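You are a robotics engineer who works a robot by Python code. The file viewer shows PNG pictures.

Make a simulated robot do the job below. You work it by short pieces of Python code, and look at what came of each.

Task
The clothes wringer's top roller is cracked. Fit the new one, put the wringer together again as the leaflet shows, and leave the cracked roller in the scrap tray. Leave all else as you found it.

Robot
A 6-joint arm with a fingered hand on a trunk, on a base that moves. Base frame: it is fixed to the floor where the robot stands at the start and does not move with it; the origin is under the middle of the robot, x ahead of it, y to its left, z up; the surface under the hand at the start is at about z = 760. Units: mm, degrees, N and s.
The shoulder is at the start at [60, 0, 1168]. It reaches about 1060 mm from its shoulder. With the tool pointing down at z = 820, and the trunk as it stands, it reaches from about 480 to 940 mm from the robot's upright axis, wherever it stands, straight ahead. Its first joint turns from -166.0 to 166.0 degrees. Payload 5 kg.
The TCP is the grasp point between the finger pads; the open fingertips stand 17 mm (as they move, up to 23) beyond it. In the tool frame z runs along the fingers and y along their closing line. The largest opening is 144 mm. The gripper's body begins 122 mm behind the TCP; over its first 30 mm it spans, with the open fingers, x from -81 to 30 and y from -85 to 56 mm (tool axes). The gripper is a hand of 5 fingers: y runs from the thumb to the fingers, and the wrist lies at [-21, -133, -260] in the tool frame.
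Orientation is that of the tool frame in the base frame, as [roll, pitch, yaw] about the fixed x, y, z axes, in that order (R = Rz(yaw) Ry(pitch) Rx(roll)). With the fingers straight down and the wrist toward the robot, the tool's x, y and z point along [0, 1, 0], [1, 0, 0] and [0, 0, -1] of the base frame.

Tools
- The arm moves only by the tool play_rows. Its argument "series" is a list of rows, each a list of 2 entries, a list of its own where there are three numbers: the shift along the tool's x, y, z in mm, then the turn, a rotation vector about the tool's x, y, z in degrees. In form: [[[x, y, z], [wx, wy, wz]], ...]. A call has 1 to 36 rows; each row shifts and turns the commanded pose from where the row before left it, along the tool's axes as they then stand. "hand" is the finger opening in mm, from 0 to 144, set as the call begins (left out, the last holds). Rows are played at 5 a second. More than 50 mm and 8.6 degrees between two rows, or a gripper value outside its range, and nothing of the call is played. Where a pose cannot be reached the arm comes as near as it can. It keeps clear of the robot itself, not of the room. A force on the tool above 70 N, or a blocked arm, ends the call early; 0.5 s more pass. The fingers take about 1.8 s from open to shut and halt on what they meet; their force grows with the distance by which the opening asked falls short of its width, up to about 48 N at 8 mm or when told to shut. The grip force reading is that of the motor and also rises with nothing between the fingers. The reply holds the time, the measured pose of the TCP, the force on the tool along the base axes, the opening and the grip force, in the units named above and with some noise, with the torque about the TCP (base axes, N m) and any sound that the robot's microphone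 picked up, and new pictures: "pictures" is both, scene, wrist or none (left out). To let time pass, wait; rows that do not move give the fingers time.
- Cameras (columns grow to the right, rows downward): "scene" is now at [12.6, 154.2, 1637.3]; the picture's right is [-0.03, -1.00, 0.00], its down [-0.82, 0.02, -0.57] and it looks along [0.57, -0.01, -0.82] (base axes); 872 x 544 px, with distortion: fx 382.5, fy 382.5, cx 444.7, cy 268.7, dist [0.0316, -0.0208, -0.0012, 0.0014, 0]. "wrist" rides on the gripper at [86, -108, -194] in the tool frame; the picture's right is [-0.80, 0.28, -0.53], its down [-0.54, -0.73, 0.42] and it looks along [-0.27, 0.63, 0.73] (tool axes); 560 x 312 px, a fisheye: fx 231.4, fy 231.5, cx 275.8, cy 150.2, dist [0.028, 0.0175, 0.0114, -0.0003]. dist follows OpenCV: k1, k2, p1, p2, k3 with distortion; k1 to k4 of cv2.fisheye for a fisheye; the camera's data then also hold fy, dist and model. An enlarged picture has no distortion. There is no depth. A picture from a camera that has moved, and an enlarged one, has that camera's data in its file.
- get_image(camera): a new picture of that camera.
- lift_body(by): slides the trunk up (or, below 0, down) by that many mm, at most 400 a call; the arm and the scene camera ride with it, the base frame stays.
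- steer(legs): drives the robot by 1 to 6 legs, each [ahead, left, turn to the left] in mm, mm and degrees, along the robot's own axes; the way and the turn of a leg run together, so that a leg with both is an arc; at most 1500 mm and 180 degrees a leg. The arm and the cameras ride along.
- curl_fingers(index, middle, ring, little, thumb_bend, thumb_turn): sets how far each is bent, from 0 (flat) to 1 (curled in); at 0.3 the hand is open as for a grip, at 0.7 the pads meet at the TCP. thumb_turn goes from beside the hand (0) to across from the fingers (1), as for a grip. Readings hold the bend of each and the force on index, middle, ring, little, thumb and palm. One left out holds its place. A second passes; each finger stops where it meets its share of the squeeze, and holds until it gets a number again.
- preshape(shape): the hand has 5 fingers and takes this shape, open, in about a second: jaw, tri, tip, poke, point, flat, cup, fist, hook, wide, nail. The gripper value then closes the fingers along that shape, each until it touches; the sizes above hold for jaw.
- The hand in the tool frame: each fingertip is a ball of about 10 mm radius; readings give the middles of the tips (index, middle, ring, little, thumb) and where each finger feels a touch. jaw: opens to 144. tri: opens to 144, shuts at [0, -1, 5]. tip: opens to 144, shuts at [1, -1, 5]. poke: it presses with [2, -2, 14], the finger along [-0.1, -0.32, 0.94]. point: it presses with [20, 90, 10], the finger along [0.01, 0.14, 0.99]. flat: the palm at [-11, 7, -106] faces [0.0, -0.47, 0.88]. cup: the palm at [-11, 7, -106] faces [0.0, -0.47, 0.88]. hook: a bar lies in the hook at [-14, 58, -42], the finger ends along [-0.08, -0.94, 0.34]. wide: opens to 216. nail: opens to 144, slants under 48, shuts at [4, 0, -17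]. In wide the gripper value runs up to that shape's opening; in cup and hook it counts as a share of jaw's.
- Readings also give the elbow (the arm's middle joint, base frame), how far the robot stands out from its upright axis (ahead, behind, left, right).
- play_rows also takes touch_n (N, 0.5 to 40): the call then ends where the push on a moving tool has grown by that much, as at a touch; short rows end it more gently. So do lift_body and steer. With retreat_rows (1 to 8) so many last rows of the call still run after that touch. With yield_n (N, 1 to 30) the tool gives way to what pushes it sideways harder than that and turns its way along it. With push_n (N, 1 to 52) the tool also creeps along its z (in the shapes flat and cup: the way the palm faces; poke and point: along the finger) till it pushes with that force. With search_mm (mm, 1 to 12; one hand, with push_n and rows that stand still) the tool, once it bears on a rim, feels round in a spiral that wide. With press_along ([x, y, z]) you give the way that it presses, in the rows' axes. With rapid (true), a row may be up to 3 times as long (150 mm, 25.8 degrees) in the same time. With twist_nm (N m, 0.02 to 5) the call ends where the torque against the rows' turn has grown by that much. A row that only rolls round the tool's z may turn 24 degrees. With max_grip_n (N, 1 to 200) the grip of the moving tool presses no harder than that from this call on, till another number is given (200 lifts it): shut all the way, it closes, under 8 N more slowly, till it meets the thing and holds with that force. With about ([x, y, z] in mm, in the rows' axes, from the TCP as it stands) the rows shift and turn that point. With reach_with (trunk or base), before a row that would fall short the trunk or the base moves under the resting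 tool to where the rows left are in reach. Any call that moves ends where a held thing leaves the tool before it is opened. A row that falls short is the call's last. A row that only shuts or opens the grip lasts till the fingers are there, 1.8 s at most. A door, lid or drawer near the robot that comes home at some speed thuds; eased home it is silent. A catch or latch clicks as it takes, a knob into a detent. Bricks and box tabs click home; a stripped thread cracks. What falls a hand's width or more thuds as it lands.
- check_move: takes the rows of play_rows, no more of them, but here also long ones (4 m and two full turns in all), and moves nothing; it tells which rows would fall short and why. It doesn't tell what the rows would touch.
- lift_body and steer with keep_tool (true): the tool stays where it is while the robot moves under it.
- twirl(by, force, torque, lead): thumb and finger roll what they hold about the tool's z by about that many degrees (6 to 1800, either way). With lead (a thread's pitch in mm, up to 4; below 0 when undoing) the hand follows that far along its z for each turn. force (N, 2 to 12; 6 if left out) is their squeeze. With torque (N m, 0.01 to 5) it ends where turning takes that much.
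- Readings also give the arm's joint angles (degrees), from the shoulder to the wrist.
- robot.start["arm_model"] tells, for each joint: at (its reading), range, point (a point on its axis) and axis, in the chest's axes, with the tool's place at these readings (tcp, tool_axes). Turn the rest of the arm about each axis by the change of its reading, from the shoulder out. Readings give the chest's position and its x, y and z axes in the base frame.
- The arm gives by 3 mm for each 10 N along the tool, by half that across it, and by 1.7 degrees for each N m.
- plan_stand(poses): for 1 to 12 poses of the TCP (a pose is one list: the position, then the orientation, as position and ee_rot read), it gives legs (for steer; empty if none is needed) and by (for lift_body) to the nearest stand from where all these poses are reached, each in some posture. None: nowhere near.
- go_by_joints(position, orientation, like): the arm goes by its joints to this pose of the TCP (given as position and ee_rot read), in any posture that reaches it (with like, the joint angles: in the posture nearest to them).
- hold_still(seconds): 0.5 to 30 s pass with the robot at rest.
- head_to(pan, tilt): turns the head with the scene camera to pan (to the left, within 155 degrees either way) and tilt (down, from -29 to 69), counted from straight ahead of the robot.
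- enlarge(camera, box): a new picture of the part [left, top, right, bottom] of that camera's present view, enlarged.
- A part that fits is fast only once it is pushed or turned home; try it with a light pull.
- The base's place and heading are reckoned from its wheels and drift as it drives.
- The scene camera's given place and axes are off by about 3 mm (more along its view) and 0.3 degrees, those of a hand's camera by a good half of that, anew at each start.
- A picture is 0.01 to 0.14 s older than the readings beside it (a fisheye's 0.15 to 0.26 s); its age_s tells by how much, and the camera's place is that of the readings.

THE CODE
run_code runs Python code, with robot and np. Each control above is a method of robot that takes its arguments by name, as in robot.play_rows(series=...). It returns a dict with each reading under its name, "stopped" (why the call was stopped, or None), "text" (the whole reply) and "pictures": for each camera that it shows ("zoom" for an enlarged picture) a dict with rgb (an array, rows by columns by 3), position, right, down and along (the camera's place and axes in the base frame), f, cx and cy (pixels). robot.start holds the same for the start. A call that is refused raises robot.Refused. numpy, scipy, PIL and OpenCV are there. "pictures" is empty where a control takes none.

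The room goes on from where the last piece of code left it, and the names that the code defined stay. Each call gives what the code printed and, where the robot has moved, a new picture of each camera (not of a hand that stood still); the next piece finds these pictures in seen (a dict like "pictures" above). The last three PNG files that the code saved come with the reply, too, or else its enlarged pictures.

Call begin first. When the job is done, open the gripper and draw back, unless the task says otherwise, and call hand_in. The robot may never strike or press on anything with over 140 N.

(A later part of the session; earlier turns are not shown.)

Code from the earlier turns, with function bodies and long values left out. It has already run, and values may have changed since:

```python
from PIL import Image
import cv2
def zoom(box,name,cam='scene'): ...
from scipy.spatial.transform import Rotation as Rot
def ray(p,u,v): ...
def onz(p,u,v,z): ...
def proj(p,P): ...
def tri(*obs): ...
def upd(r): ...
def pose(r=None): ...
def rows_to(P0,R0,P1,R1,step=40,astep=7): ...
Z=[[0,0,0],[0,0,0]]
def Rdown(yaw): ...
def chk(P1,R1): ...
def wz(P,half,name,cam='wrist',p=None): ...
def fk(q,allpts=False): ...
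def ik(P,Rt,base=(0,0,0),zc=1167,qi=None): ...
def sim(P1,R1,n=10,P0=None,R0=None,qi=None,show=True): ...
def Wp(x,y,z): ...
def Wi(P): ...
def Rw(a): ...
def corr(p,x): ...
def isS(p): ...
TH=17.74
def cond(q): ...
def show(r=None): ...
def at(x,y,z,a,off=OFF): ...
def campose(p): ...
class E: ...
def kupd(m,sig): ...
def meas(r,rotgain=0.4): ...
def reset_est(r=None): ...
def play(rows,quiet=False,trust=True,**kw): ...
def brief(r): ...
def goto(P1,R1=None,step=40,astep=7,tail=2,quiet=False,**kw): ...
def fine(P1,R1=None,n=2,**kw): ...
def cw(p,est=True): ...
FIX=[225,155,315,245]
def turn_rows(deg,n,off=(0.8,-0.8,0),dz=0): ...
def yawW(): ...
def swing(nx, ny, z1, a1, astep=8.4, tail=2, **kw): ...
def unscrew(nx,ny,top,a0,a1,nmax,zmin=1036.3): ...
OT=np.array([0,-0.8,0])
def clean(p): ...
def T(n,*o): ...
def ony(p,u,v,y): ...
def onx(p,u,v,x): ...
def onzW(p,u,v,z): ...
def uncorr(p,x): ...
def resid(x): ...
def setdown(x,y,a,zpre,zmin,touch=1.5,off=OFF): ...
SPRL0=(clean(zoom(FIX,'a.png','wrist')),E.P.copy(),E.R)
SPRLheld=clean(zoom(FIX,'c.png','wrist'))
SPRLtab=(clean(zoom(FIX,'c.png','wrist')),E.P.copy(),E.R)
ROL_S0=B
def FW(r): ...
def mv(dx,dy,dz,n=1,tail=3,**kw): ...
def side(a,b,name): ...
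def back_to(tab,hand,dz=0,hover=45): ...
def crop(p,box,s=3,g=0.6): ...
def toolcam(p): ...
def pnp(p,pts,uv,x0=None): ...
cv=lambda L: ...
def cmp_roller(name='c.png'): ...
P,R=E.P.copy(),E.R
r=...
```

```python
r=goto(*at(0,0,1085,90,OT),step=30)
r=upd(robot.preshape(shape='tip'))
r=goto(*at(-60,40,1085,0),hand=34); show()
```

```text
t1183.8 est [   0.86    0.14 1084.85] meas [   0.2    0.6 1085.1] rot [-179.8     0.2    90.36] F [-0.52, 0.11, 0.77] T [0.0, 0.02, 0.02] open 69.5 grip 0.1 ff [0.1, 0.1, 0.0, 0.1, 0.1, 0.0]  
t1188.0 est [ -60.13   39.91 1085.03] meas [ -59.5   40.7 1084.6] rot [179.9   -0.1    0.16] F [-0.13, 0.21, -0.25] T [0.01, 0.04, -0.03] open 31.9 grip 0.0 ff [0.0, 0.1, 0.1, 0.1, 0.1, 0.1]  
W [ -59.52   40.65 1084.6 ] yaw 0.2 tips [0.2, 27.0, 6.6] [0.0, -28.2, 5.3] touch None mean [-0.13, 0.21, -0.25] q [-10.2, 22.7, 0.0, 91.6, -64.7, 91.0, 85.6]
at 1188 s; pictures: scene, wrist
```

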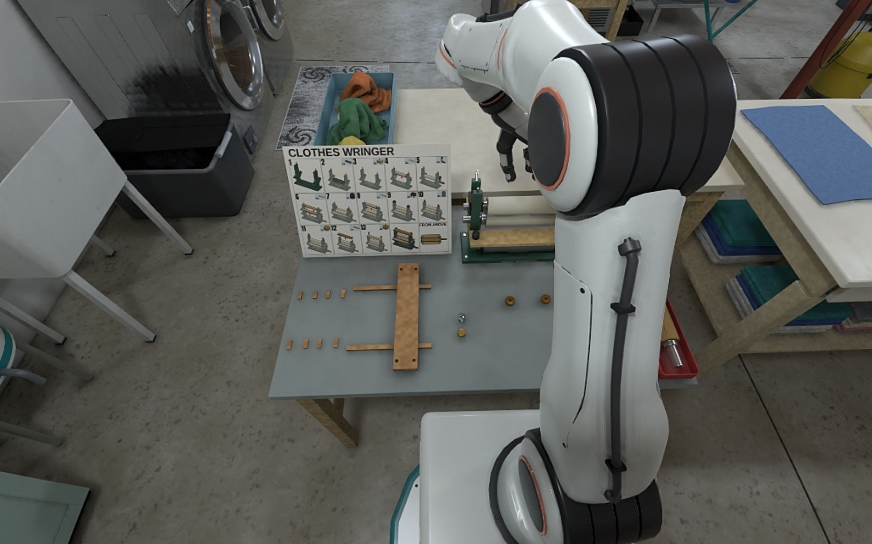

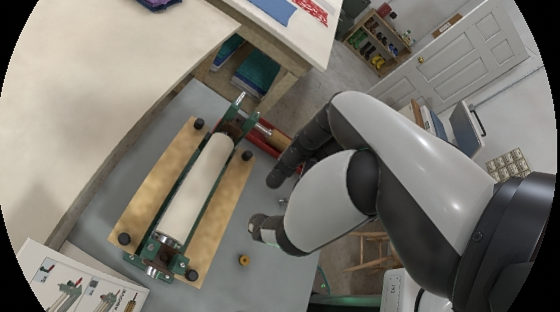

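```python
r=goto(*at(-232,171,1050,0),hand=34)
r=back_to(SPRLtab,34); show()
A=clean(zoom(FIX,'z.png','wrist')); side(SPRLtab[0],A,'a.png')
print(Wi(SPRLtab[1]))
```

```text
t1189.7 est [-232.37  170.64 1050.7 ] meas [-232.2  170.7 1050.3] rot [180.    -0.4    0.06] F [-1.53, 0.4, -0.27] T [0.02, 0.03, -0.02] open 31.9 grip 0.1 ff [0.0, 0.0, 0.0, 0.0, 0.0, 0.1]  
t1191.2 est [-232.62  170.63  853.5 ] meas [-233.   170.8  853.2] rot [-179.6     0.2     0.06] F [0.18, 0.6, -1.87] T [0.03, 0.01, -0.01] open 31.9 grip 0.1 ff [0.1, 0.0, 0.0, 0.0, 0.0, 0.1]  
t1193.6 est [-232.47  170.99  828.3 ] meas [-232.6  170.7  828.4] rot [-179.7     0.3    -0.04] F [-0.2, 0.2, -0.05] T [-0.02, -0.01, 0.0] open 31.9 grip 0.1 ff [0.0, 0.0, 0.0, 0.1, 0.1, 0.0]  
t1197.2 est [-232.74  171.11  785.16] meas [-234.7  171.2  784.1] rot [-179.7     0.3     0.06] F [-0.25, -0.28, -0.35] T [0.0, 0.01, -0.02] open 31.9 grip 0.1 ff [0.0, 0.0, 0.0, 0.0, 0.1, 0.1]  
t1198.1 est [-232.77  171.2   783.29] meas [-233.5  171.   783.2] rot [179.8    0.4   -0.04] F [0.3, 0.13, -0.04] T [0.01, -0.02, -0.02] open 31.9 grip 0.1 ff [0.1, 0.0, 0.1, 0.0, 0.0, 0.0]  
W [-233.49  170.96  783.2 ] yaw -0.0 tips [0.2, 27.0, 6.6] [0.0, -28.2, 5.3] touch None mean [0.3, 0.13, -0.04] q [-31.0, 40.7, 0.0, 117.9, -57.8, 59.9, 139.7]
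[-232.62  171.05  783.43]
at 1198 s; pictures: scene, wrist, z.png, a.png
```

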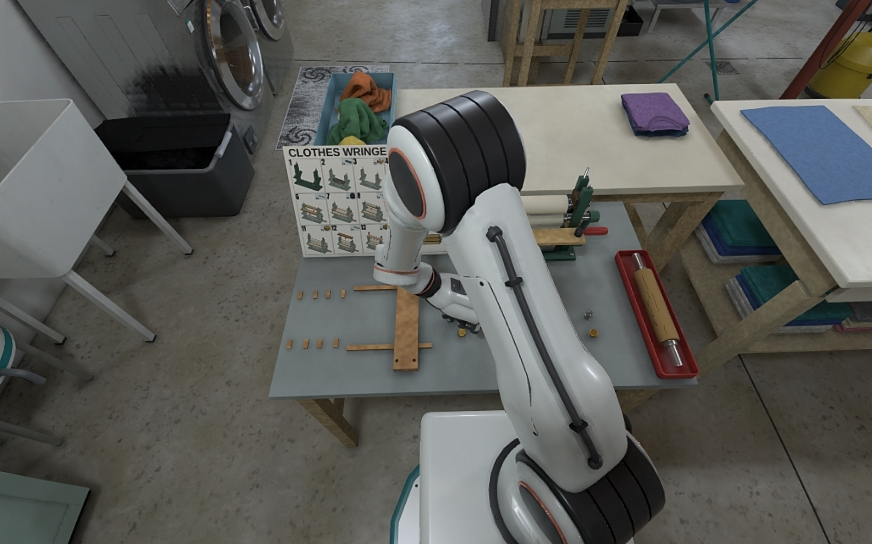

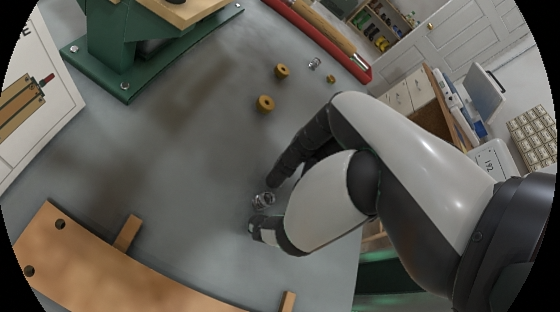

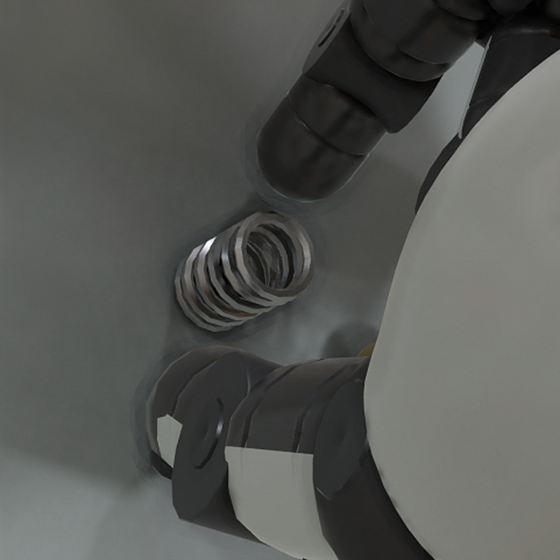

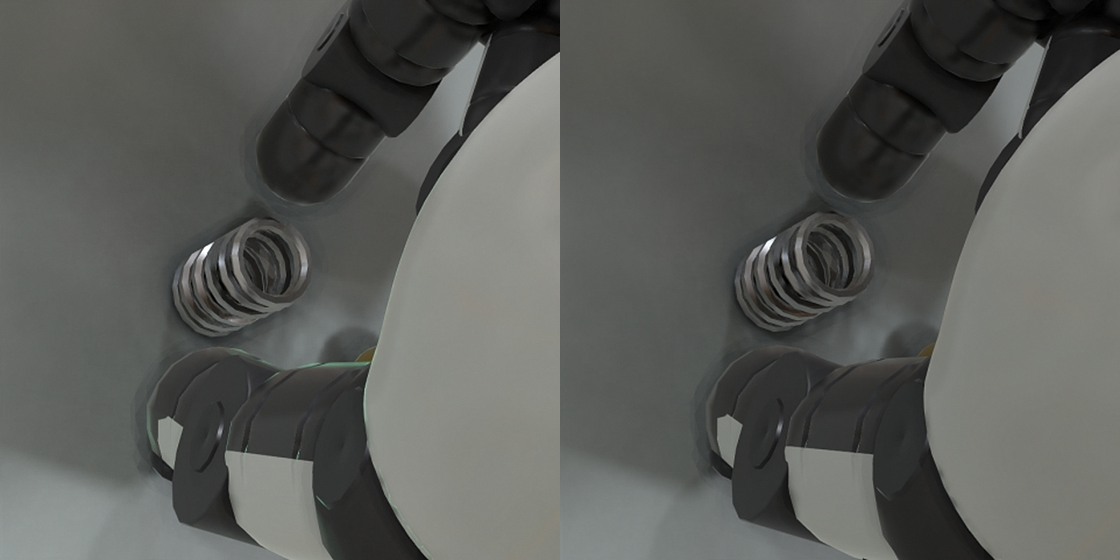

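```python
r=mv(0,-1.1,0)
r=play([Z]*4,hand=0,max_grip_n=5,trust=False); show()
r=mv(0,0,30,n=6)
A=clean(zoom(FIX,'z.png','wrist')); 
print(type(SPRLheld), type(SPRL0))
h=SPRLheld[0] if isinstance(SPRLheld,tuple) else SPRLheld
side(h,A,'a.png'); show()
```

```text
est [-232.8  170.1  783.3] meas [-234.3  170.   781.7] FW [ 0.2  0.1 -0. ] T [-0.01, -0.02, -0.01] open 31.9 ff [0.0, 0.0, 0.1, 0.0, 0.0, 0.1] 
t1201.1 est [-232.77  170.1   783.29] meas [-234.6  169.8  782.2] rot [179.8    0.4   -0.04] F [-0.28, -0.03, 0.14] T [0.0, 0.01, 0.02] open 8.2 grip 4.1 ff [5.4, 0.1, 0.0, 0.0, 5.3, 0.0]  
W [-234.58  169.84  782.2 ] yaw -0.0 tips [1.3, 16.6, 6.3] [-0.3, -17.1, 5.4] touch [[3.3, 8.7, 6.5], None, None, None, [2.6, -8.1, 5.1]] mean [-0.28, -0.03, 0.14] q [-31.0, 40.7, 0.0, 118.0, -57.8, 59.7, 139.8]
est [-232.8  170.1  813.3] meas [-233.4  170.6  811.8] FW [-0.3 -0.1  0.1] T [0.02, -0.01, 0.02] open 8.2 ff [5.1, 0.0, 0.1, 0.0, 5.2, 0.1] 
<class 'dict'> <class 'tuple'>
W [-233.39  170.61  811.8 ] yaw -0.0 tips [1.3, 16.6, 6.3] [-0.3, -17.1, 5.4] touch [[2.5, 9.0, 5.8], None, None, None, [3.1, -7.7, 4.0]] mean [-0.27, -0.21, 0.09] q [-30.9, 36.2, 0.0, 119.3, -57.2, 62.6, 136.2]
at 1203 s; pictures: scene, wrist, z.png, a.png
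```

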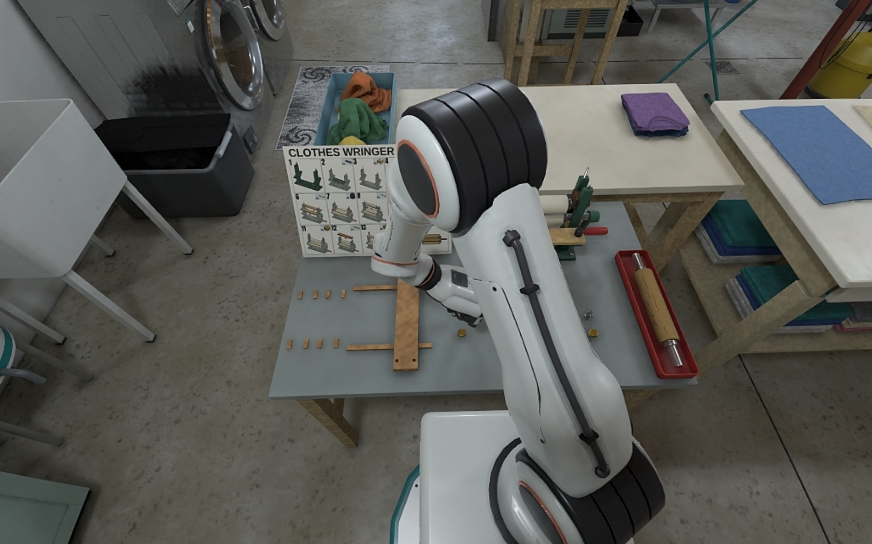

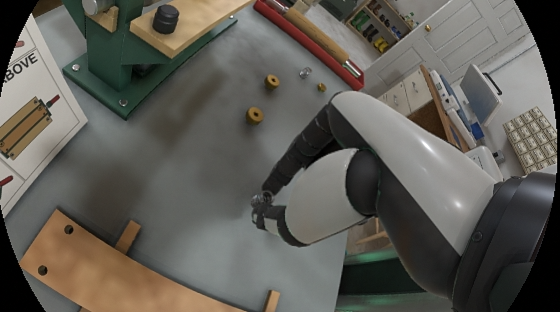

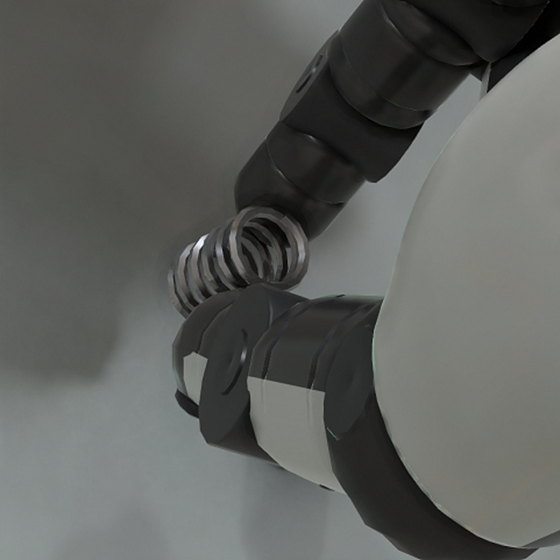

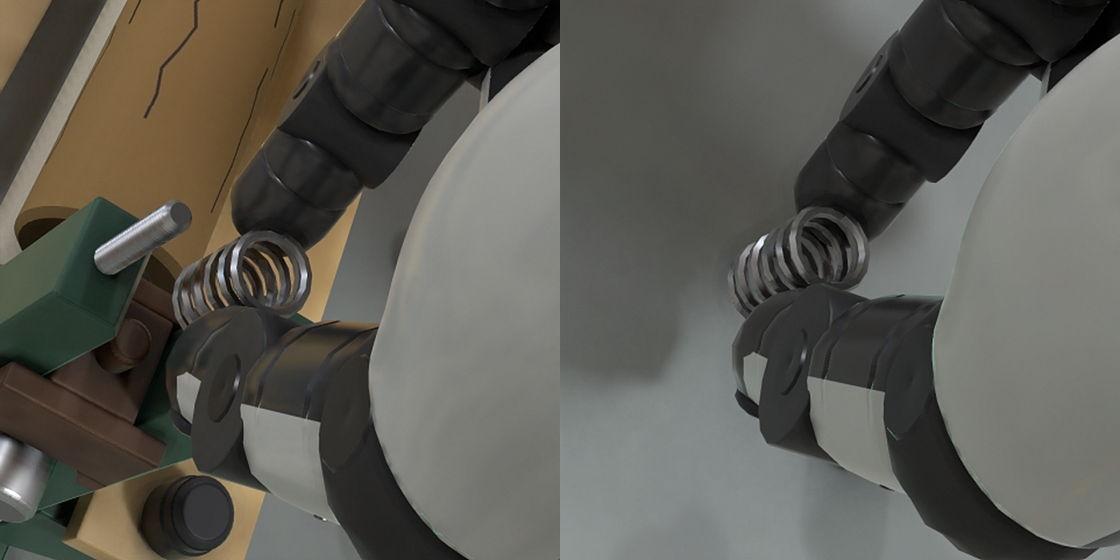

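```python
def tz(p,u,v,z):
    tc=toolcam(p)
    d=np.array(tc['along'])+np.array(tc['right'])*(u-tc['cx'])/tc['f']+np.array(tc['down'])*(v-tc['cy'])/tc.get('fy',tc['f'])
    o=np.array(tc['position']); return o+d*(z-o[2])/d[2]
def big(p,box,s=5,g=0.7): return crop(p,box,s,g)
def drawcyl(p,rings,box=(150,180,350,360),s=4,tool=True,g=0.7):
    im=crop(p,box,s,g).copy(); tc=toolcam(p) if tool else p
    for (c,rad,col) in rings:
        t=np.linspace(0,2*np.pi,48); pts=np.array(c)+np.c_[rad*np.cos(t),rad*np.sin(t),0*t]
        uv=(proj(tc,pts)-box[:2]+0.5)*s
        for q in uv: cv2.circle(im,(int(q[0]),int(q[1])),1,col,-1)
    return im
c1=tz(A,270,246,-0.7); c0=tz(h,273,273,-0.7); ct=tz(SPRLtab[0],270,263,-0.7)
print(c1,c0,ct)
ims=[drawcyl(p,[(c,8.5,(255,0,0)),(c+[0,0,24],8.5,(0,255,0))],s=3) for p,c in ((SPRLtab[0],ct),(h,c0),(A,c1))]
Image.fromarray(np.hstack(ims)).save('a.png')
```

```text
[ 3.91  1.37 -0.7 ] [ 1.67 -2.85 -0.7 ] [ 2.83 -1.49 -0.7 ]
at 1203 s; pictures: a.png
```

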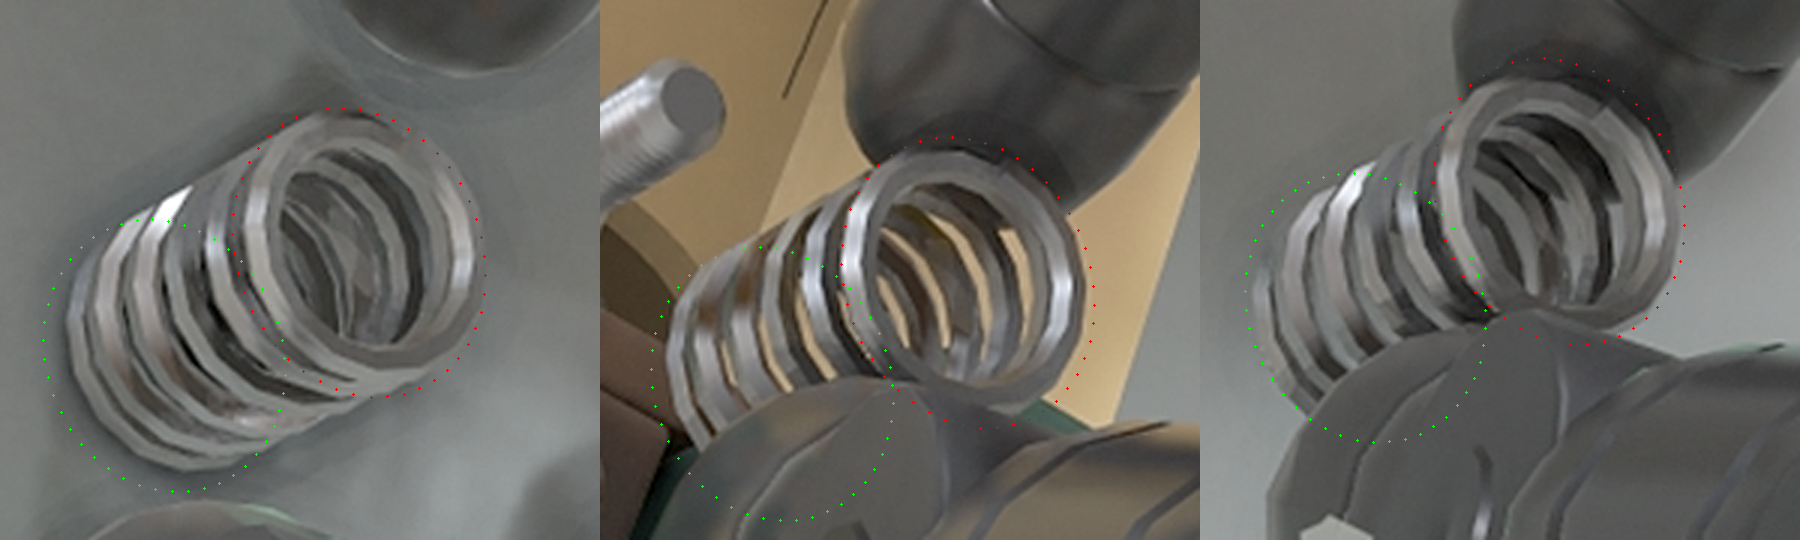

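```python
r=mv(0,0,-27,n=6)
r=mv(0,0,-3.2,n=4,touch_n=1.5)
r=play([Z]*4,hand=16,trust=False)
r=play([Z]*4,hand=34,trust=False)
A=clean(zoom(FIX,'z.png','wrist')); side(SPRLtab[0],A,'a.png'); show()
```

```text
est [-232.8  170.1  786.3] meas [-233.   169.4  785.5] FW [ 0.  -0.1 -0.2] T [-0.01, 0.01, 0.0] open 8.2 ff [5.1, 0.0, 0.0, 0.1, 5.2, 0.0] 
est [-232.8  170.1  783.1] meas [-232.5  171.1  782.4] FW [ 0.4 -0.1 -0.1] T [0.01, -0.01, 0.0] open 8.2 ff [5.1, 0.0, 0.1, 0.0, 5.4, 0.0] 
t1208.4 est [-232.77  170.1   783.09] meas [-232.6  171.1  782.4] rot [179.8    0.4   -0.14] F [-0.12, -0.12, 0.01] T [0.02, 0.02, 0.0] open 18.7 grip 0.1 ff [0.0, 0.0, 0.1, 0.0, 0.0, 0.0]  
t1209.8 est [-232.77  170.1   783.09] meas [-232.6  171.1  782.4] rot [179.8    0.4   -0.14] F [0.07, 0.04, -0.03] T [0.02, -0.03, -0.02] open 35.5 grip 0.1 ff [0.0, 0.1, 0.0, 0.0, 0.0, 0.0]  
W [-232.61  171.09  782.4 ] yaw -0.1 tips [-0.4, 27.0, 5.6] [-0.7, -28.2, 4.0] touch None mean [0.07, 0.04, -0.03] q [-30.9, 40.6, 0.0, 118.0, -57.9, 59.8, 139.7]
at 1210 s; pictures: scene, wrist, z.png, a.png
```

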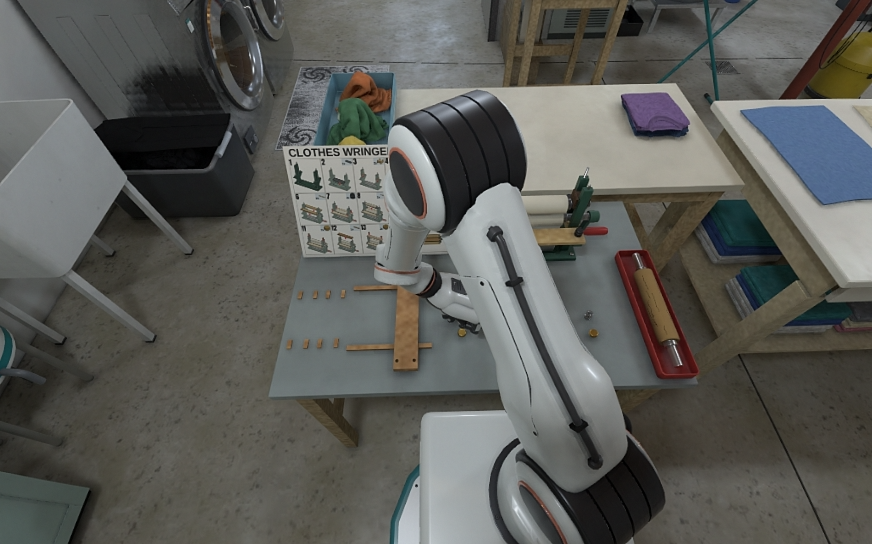

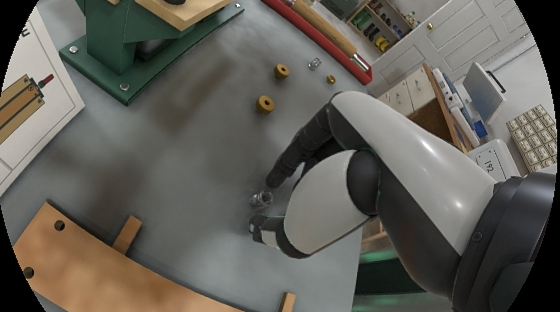

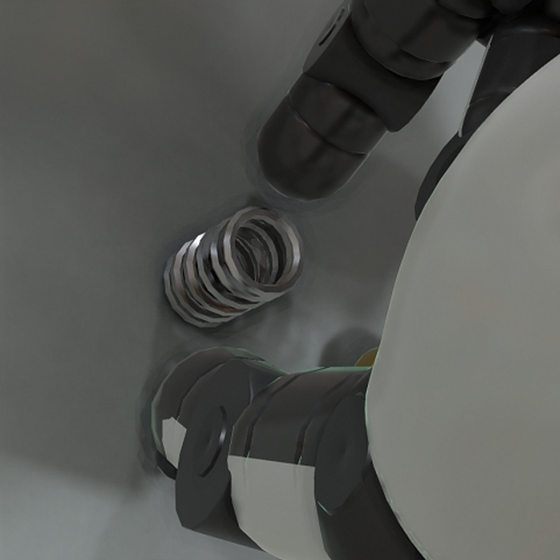

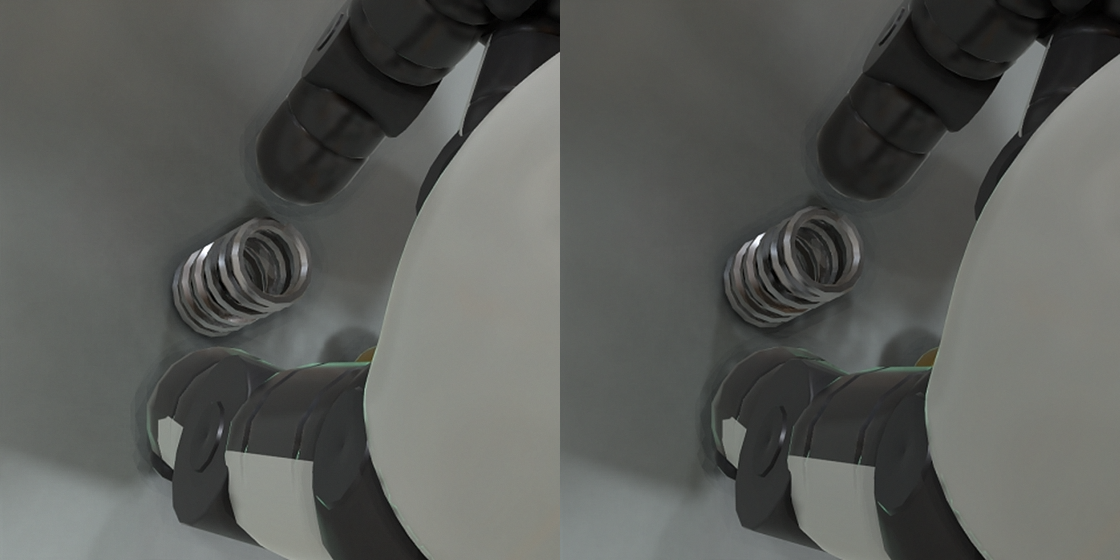

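```python
c=tz(A,262,253,-0.7); print(c)
d=E.R.apply([c[0]-0.6,c[1]+0.8,0]); d[2]=0
dw=Rot.from_euler('z',-TH,degrees=True).apply(d); print(dw)
r=mv(dw[0],dw[1],0,n=2)
A0=clean(zoom(FIX,'z.png','wrist'))
r=play([Z]*4,hand=0,max_grip_n=5,trust=False); show()
r=mv(0,0,30,n=6)
A=clean(zoom(FIX,'z.png','wrist')); side(A0,A,'a.png'); show()
```

```text
[ 4.88 -0.62 -0.7 ]
[ 4.28 -0.18  0.  ]
est [-228.5  169.9  783.1] meas [-229.1  168.3  783.1] FW [-0.4  0.  -0.2] T [-0.01, 0.01, -0.03] open 35.5 ff [0.0, 0.1, 0.1, 0.0, 0.2, 0.0] 
t1213.1 est [-228.48  169.92  783.09] meas [-229.1  168.3  783.1] rot [179.8    0.4   -0.14] F [-0.17, 0.05, 0.26] T [0.0, 0.0, 0.01] open 12.6 grip 4.7 ff [4.7, 0.0, 0.0, 0.0, 4.7, 0.1]  
W [-229.09  168.29  783.1 ] yaw -0.1 tips [1.0, 13.1, 5.9] [-0.1, -20.1, 4.1] touch [[1.4, 6.1, 5.7], None, None, None, [1.9, -11.0, 3.0]] mean [-0.17, 0.05, 0.26] q [-30.6, 41.0, 0.0, 117.3, -58.0, 60.0, 139.3]
est [-228.5  169.9  813.1] meas [-228.3  169.7  811.2] FW [-0.4  0.  -0. ] T [0.01, 0.02, -0.02] open 12.9 ff [5.0, 0.1, 0.0, 0.1, 5.0, 0.0] 
W [-228.32  169.72  811.2 ] yaw -0.1 tips [1.0, 14.1, 6.2] [-0.1, -18.9, 4.2] touch [[0.8, 6.8, 4.3], None, None, None, [0.4, -8.5, 3.9]] mean [-0.34, -0.1, -0.04] q [-30.5, 36.5, 0.0, 118.7, -57.3, 62.7, 135.9]
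at 1215 s; pictures: scene, wrist, z.png, a.png
```

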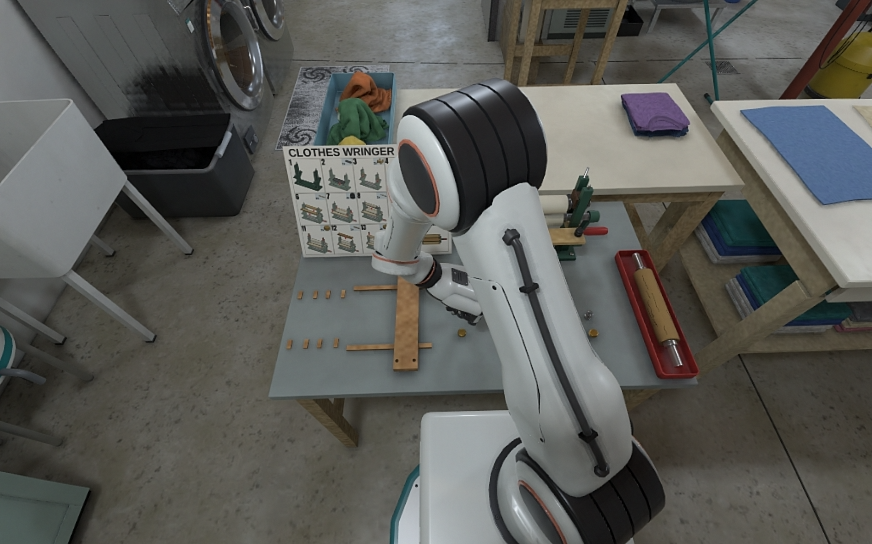

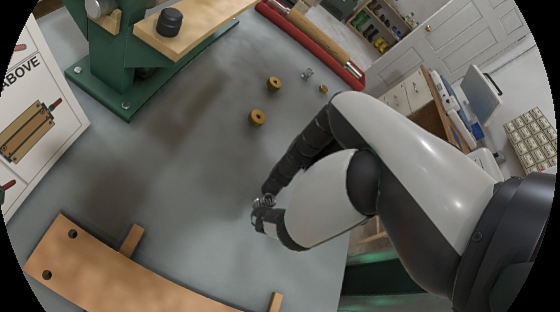

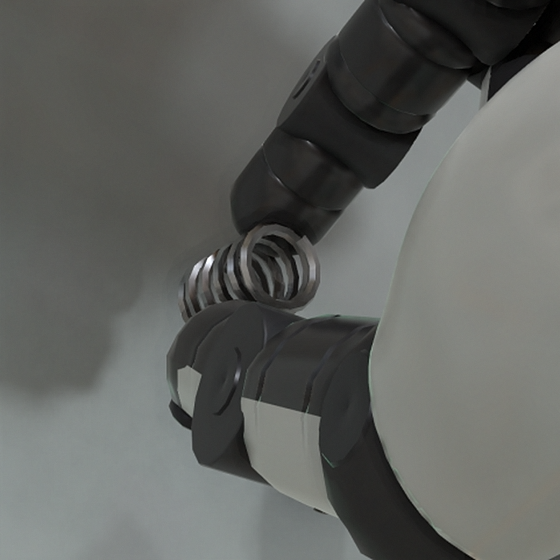

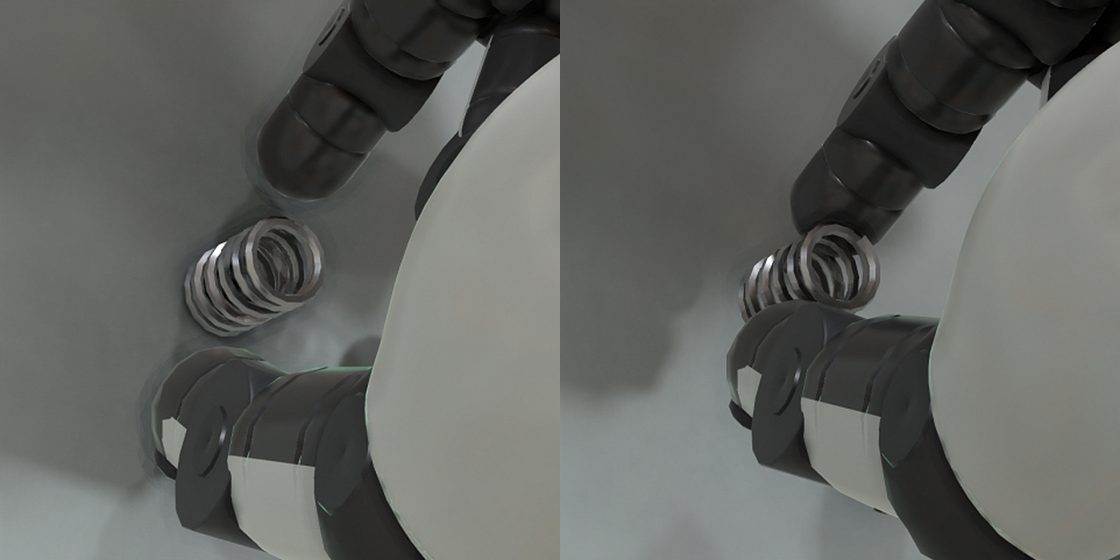

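```python
r=goto(*at(-228,160,1085,0))
r=goto(*at(-0.5,130,1085,0))
r=fine(*at(-0.5,130,1036,0),n=2)
A=clean(zoom(FIX,'z.png','wrist')); side(h,A,'a.png'); show()
c1=tz(A,281,266,-0.7); print(c1)
ims=[drawcyl(p,[(c,7.8,(255,0,0)),(c+[0,0,24],7.8,(0,255,0))],box=(80,180,340,400),s=3) for p,c in ((h,c0),(A,c1))]
Image.fromarray(np.hstack(ims)).save('b.png')
print(Wi(np.array(h['position'])),Wi(np.array(A['position'])))
```

```text
t1217.0 est [-228.56  159.65 1083.72] meas [-229.4  159.5 1082.9] rot [179.8    0.2    0.06] F [-0.2, -0.26, 1.45] T [-0.01, 0.03, -0.01] open 12.9 grip 5.0 ff [5.0, 0.1, 0.0, 0.0, 4.9, 0.0]  
t1218.9 est [  -1.67  129.6  1084.68] meas [  -2.4  129.2 1083.9] rot [179.7   -0.2   -0.04] F [0.97, 0.42, -0.17] T [0.02, -0.02, -0.02] open 12.9 grip 4.3 ff [4.9, 0.0, 0.0, 0.0, 4.9, 0.0]  
t1220.8 est [  -0.86  129.23 1036.28] meas [  -0.8  129.3 1036.9] rot [-179.9    -0.1    -0.04] F [-0.08, 0.2, 0.0] T [0.03, 0.0, 0.03] open 12.9 grip 5.5 ff [4.9, 0.0, 0.0, 0.1, 4.9, 0.1]  
W [  -0.82  129.28 1036.9 ] yaw -0.0 tips [1.0, 14.1, 6.2] [-0.1, -18.9, 4.2] touch [[0.9, 6.0, 5.1], None, None, None, [1.2, -9.7, 3.6]] mean [-0.08, 0.2, 0.0] q [-17.1, 37.8, 0.0, 75.3, -65.2, 97.1, 87.5]
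[ 0.68 -0.89 -0.7 ]
[  85.2   237.44 1230.13] [  84.66  238.49 1233.68]
at 1221 s; pictures: scene, wrist, z.png, a.png, b.png
```

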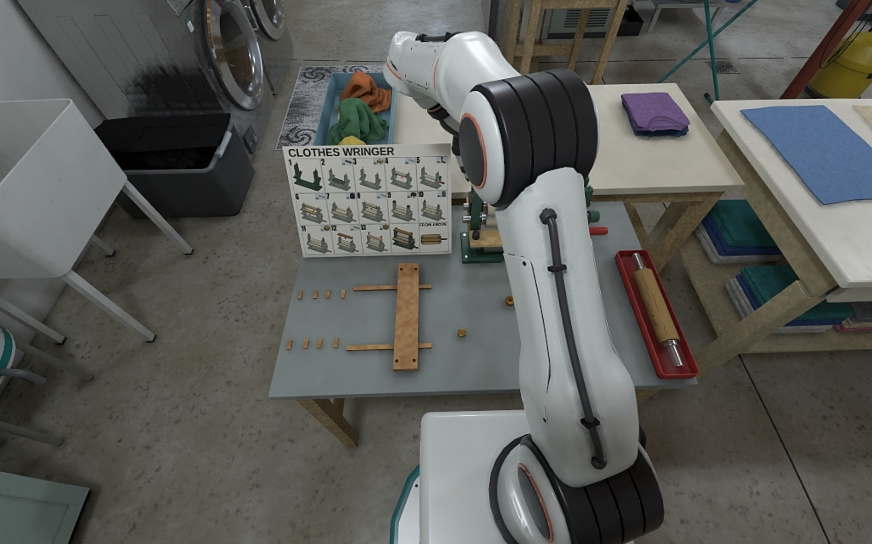

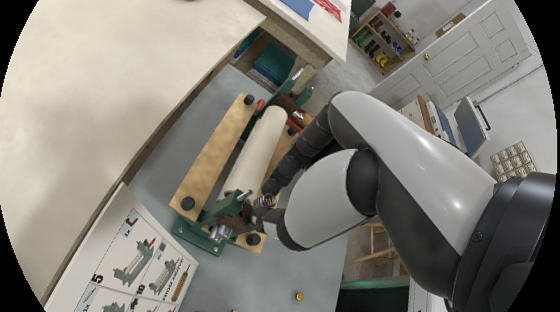

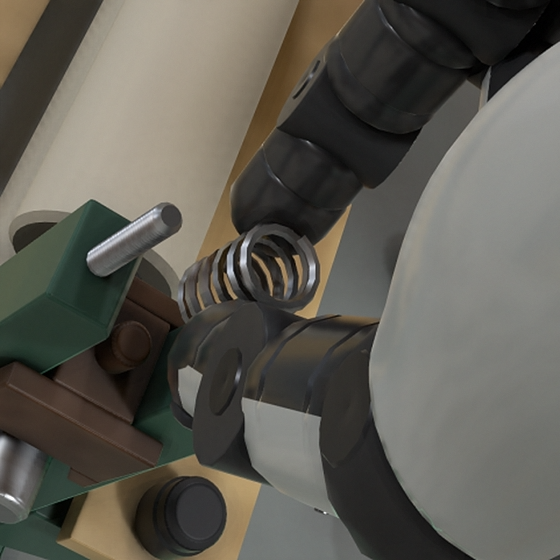

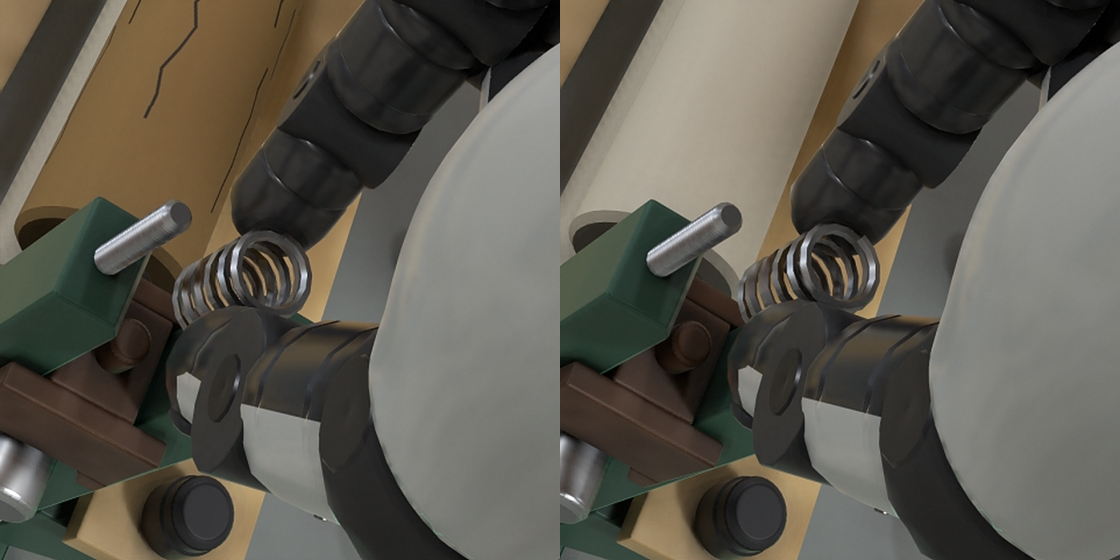

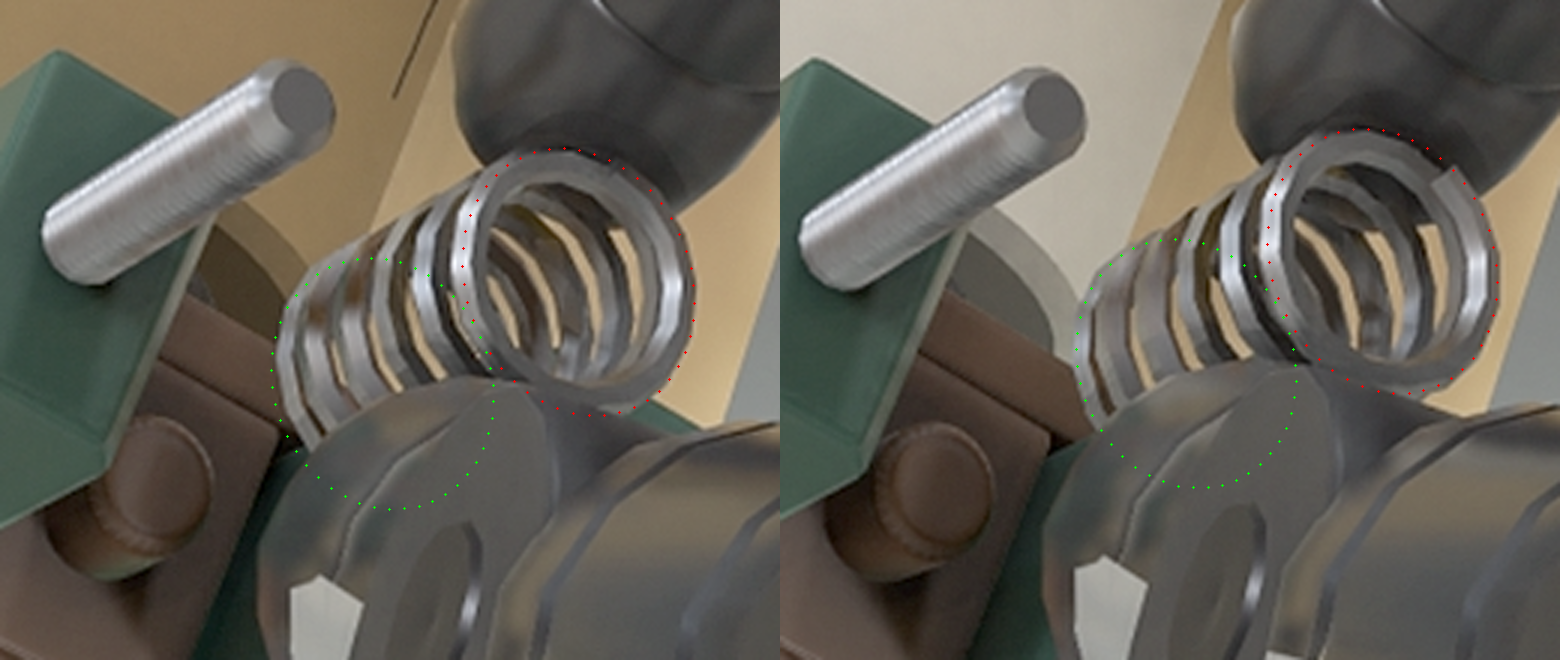

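```python
pg=tz(A,133.0,340,E.P[2]-975); print('peg now',pg, 'old',tz(h,134,338.3,1032.7-975),'spring old',c0)
print('stud now',tz(A,170.5,216,E.P[2]-1031.6),'old',tz(h,180,215,1032.7-1031.6))
print('peg W',onzW(A,133,340,975),onzW(h,134,338.3,975), 'stud',onzW(A,170.5,216,1031.6))
```

```text
peg now [ 0.22  0.62 61.28] old [ 1.34 -0.48 57.7 ] spring old [ 1.67 -2.85 -0.7 ]
stud now [21.19 -0.63  4.68] old [20.82 -1.47  1.1 ]
peg W [ -0.59 128.65 975.  ] [  0.95 129.7  975.  ] stud [  20.33  129.85 1031.6 ]
at 1221 s; pictures: none, as the robot has not moved
```

```python
r=mv(-0.2,-0.9,0)
r=mv(0,0,1020-E.P[2],n=5,touch_n=2)
A1=clean(zoom(FIX,'z.png','wrist'))
r=mv(0,0,1001.5-E.P[2],n=8,touch_n=1.5)
A2=clean(zoom(FIX,'z.png','wrist'))
ims=[drawcyl(p,[(c1,7.8,(255,0,0)),(c1+[0,0,24],7.8,(0,255,0)),(np.r_[c1[:2],z-975],4.7,(0,255,255))],box=(80,180,340,400),s=3) for p,z in ((A1,1020),(A2,1001.5))]
Image.fromarray(np.hstack(ims)).save('b.png'); show()
```

```text
est [  -1.1  128.3 1036.3] meas [  -0.1  128.3 1037.2] FW [ 0.2 -0.3  0.1] T [-0.01, 0.0, 0.01] open 12.9 ff [5.0, 0.0, 0.1, 0.1, 4.9, 0.0] 
est [  -1.1  128.3 1020. ] meas [  -0.   127.8 1021. ] FW [ 0.3 -0.1 -0.2] T [0.0, -0.01, 0.04] open 12.9 ff [4.9, 0.0, 0.0, 0.0, 4.9, 0.0] 
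est [  -1.1  128.3 1001.5] meas [  -1.3  127.4 1001.9] FW [0.2 0.  0.1] T [-0.02, 0.02, -0.03] open 12.9 ff [4.8, 0.1, 0.0, 0.0, 4.9, 0.0] 
W [  -1.31  127.44 1001.9 ] yaw -0.0 tips [1.0, 14.1, 6.2] [-0.1, -18.9, 4.2] touch [[0.0, 6.8, 5.5], None, None, None, [0.7, -9.7, 3.9]] mean [0.2, 0.08, 0.13] q [-17.0, 39.8, 0.0, 77.2, -63.8, 92.9, 91.6]
at 1226 s; pictures: scene, wrist, z.png, b.png
```

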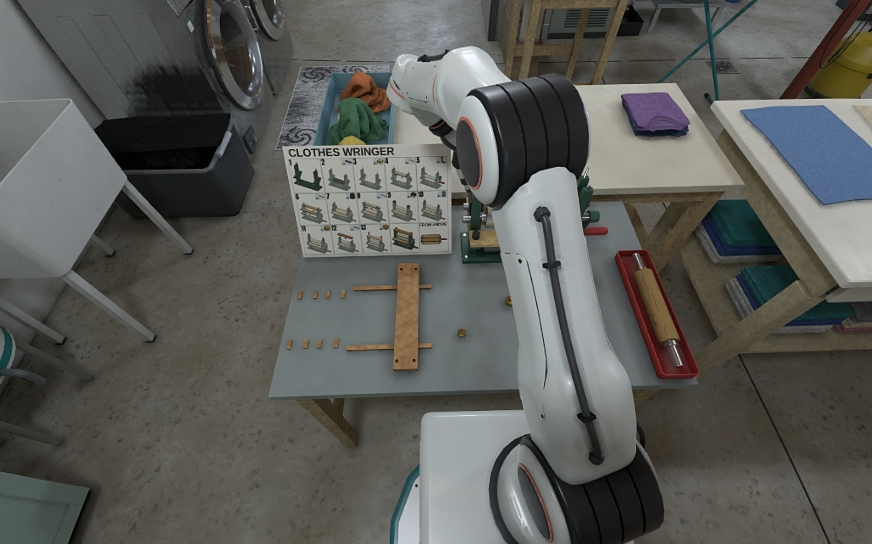

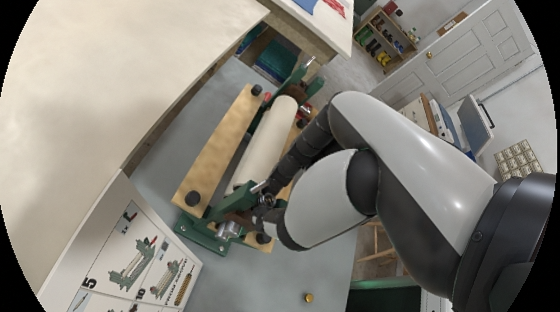

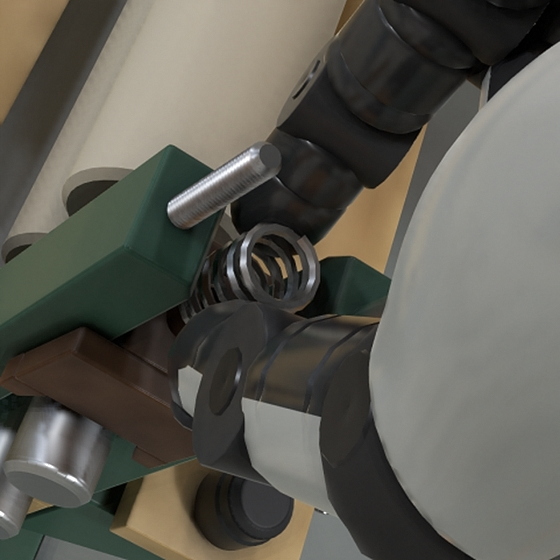

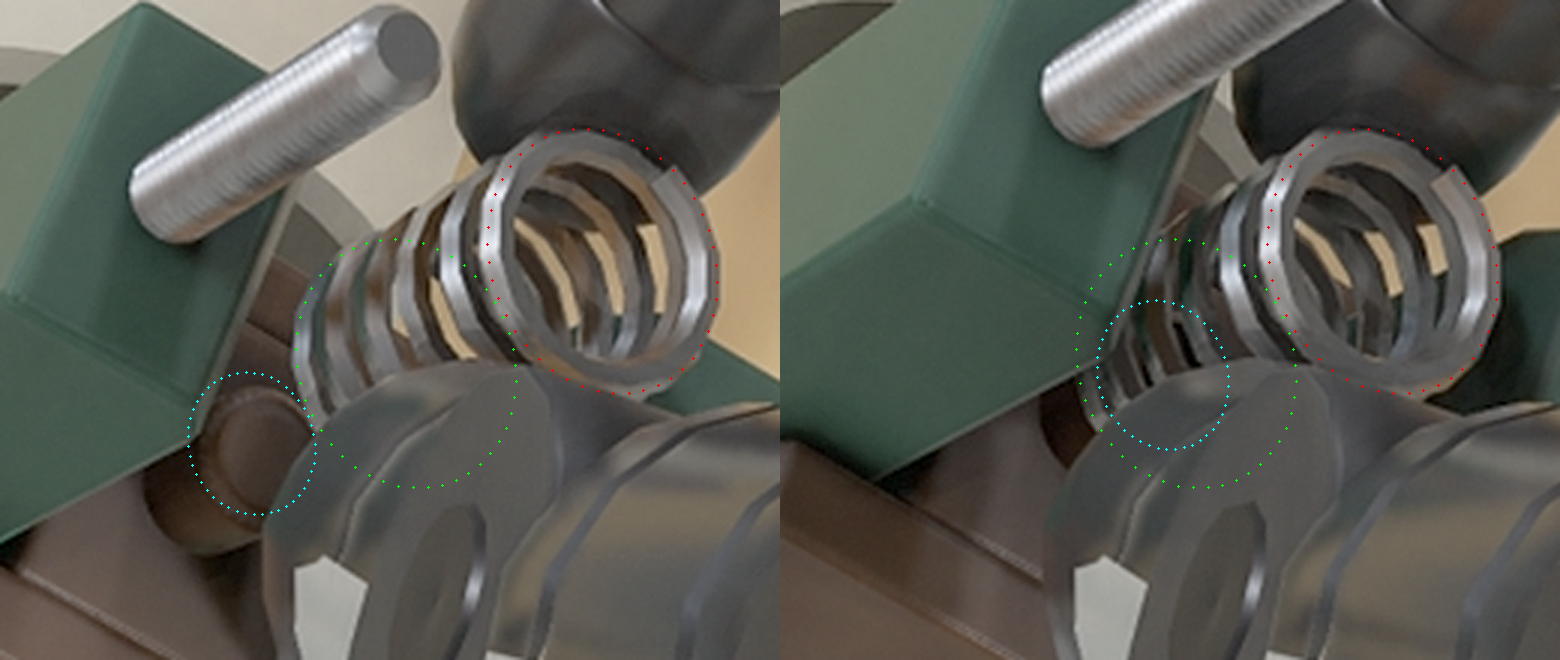

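```python
print(tz(A,170.5,216,1036.3-1031.6),tz(A1,216,195,1020-1031.6),tz(A2,268.5,157.5,1001.5-1031.6))
print(tz(A1,80+268/3,180+452/3,45))
p0=SPRL0[0]
Image.fromarray(np.hstack([crop(p0,(130,100,380,400),3,0.7),crop(A2,(130,100,380,400),3,0.7)])).save('a.png')
```

```text
[21.18 -0.62  4.7 ] [ 20.54  -1.85 -11.6 ] [ 21.32  -2.18 -30.1 ]
[-0.73 -0.92 45.  ]
at 1226 s; pictures: a.png
```

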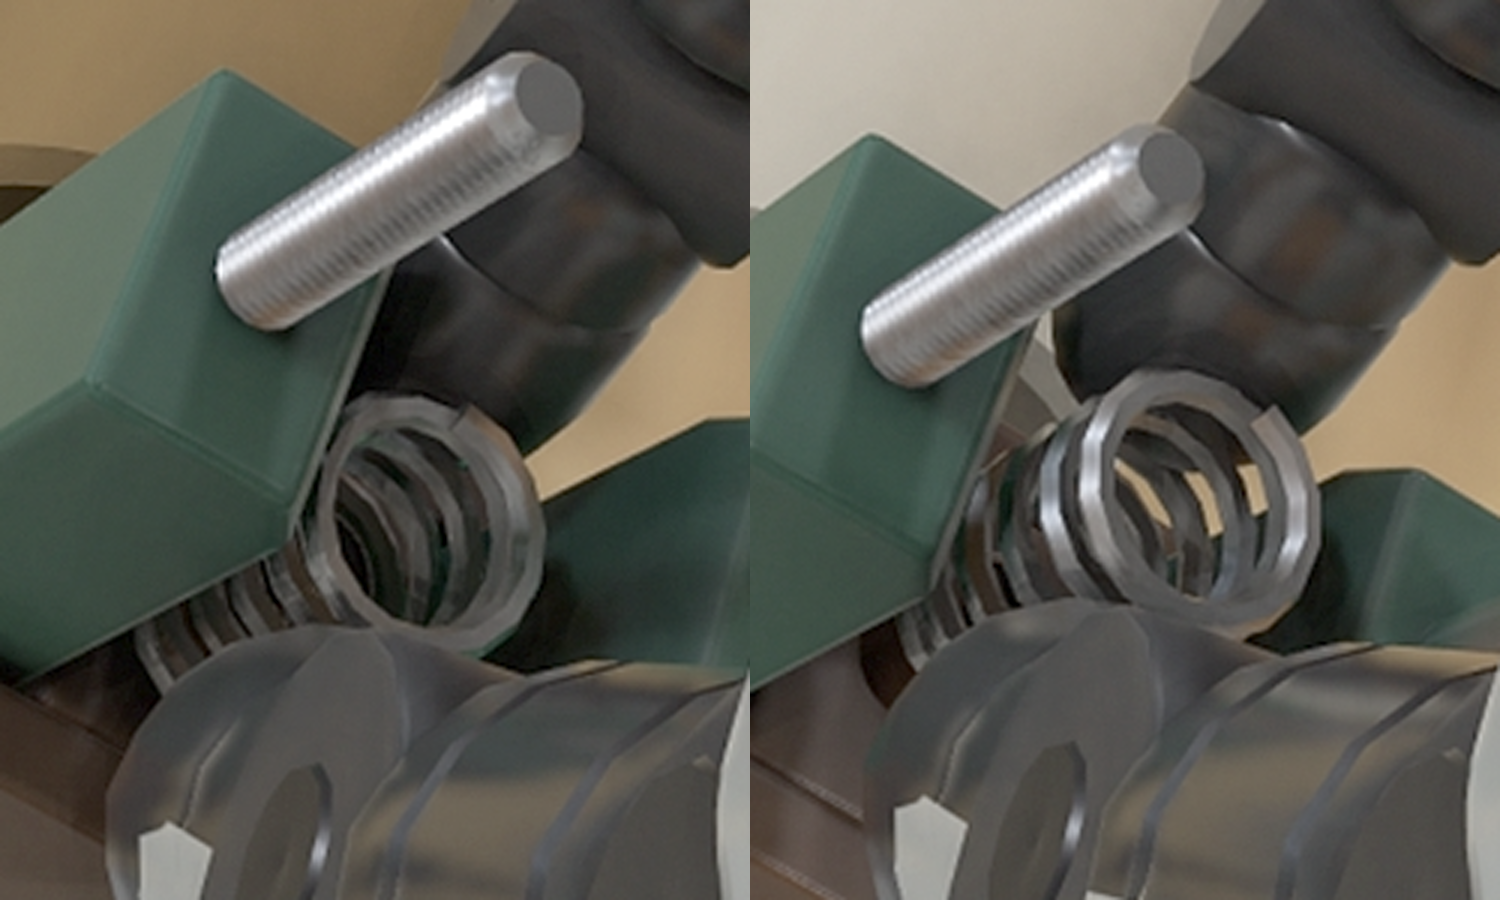

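```python
r=mv(0,0.3,-5.5,n=7,touch_n=1.2)
A3=clean(zoom(FIX,'z.png','wrist'))
if not r['stopped']:
    r=mv(0,0,-5.5,n=7,touch_n=1.2)
A4=clean(zoom(FIX,'z.png','wrist'))
Image.fromarray(np.hstack([crop(p,(130,100,380,400),2.4,0.7) for p in (p0,A3,A4)])).save('a.png'); show()
```

```text
est [ -1.1 128.6 996. ] meas [ -0.9 127.8 996.9] FW [-0.1  0.5 -0.1] T [0.01, 0.0, -0.02] open 12.9 ff [5.0, 0.0, 0.1, 0.0, 5.0, 0.0] 
est [ -1.1 128.6 990.5] meas [ -0.4 127.4 989.4] FW [ 0.3 -0.2  0. ] T [-0.01, 0.01, -0.01] open 12.9 ff [5.0, 0.0, 0.0, 0.0, 4.8, 0.0] 
W [ -0.39 127.36 989.4 ] yaw -0.0 tips [1.0, 14.1, 6.2] [-0.1, -18.9, 4.2] touch [[0.3, 4.5, 5.7], None, None, None, [1.2, -9.6, 3.7]] mean [0.37, -0.14, 0.03] q [-17.0, 40.7, 0.0, 77.5, -63.5, 91.7, 92.7]
at 1230 s; pictures: scene, wrist, z.png, a.png
```

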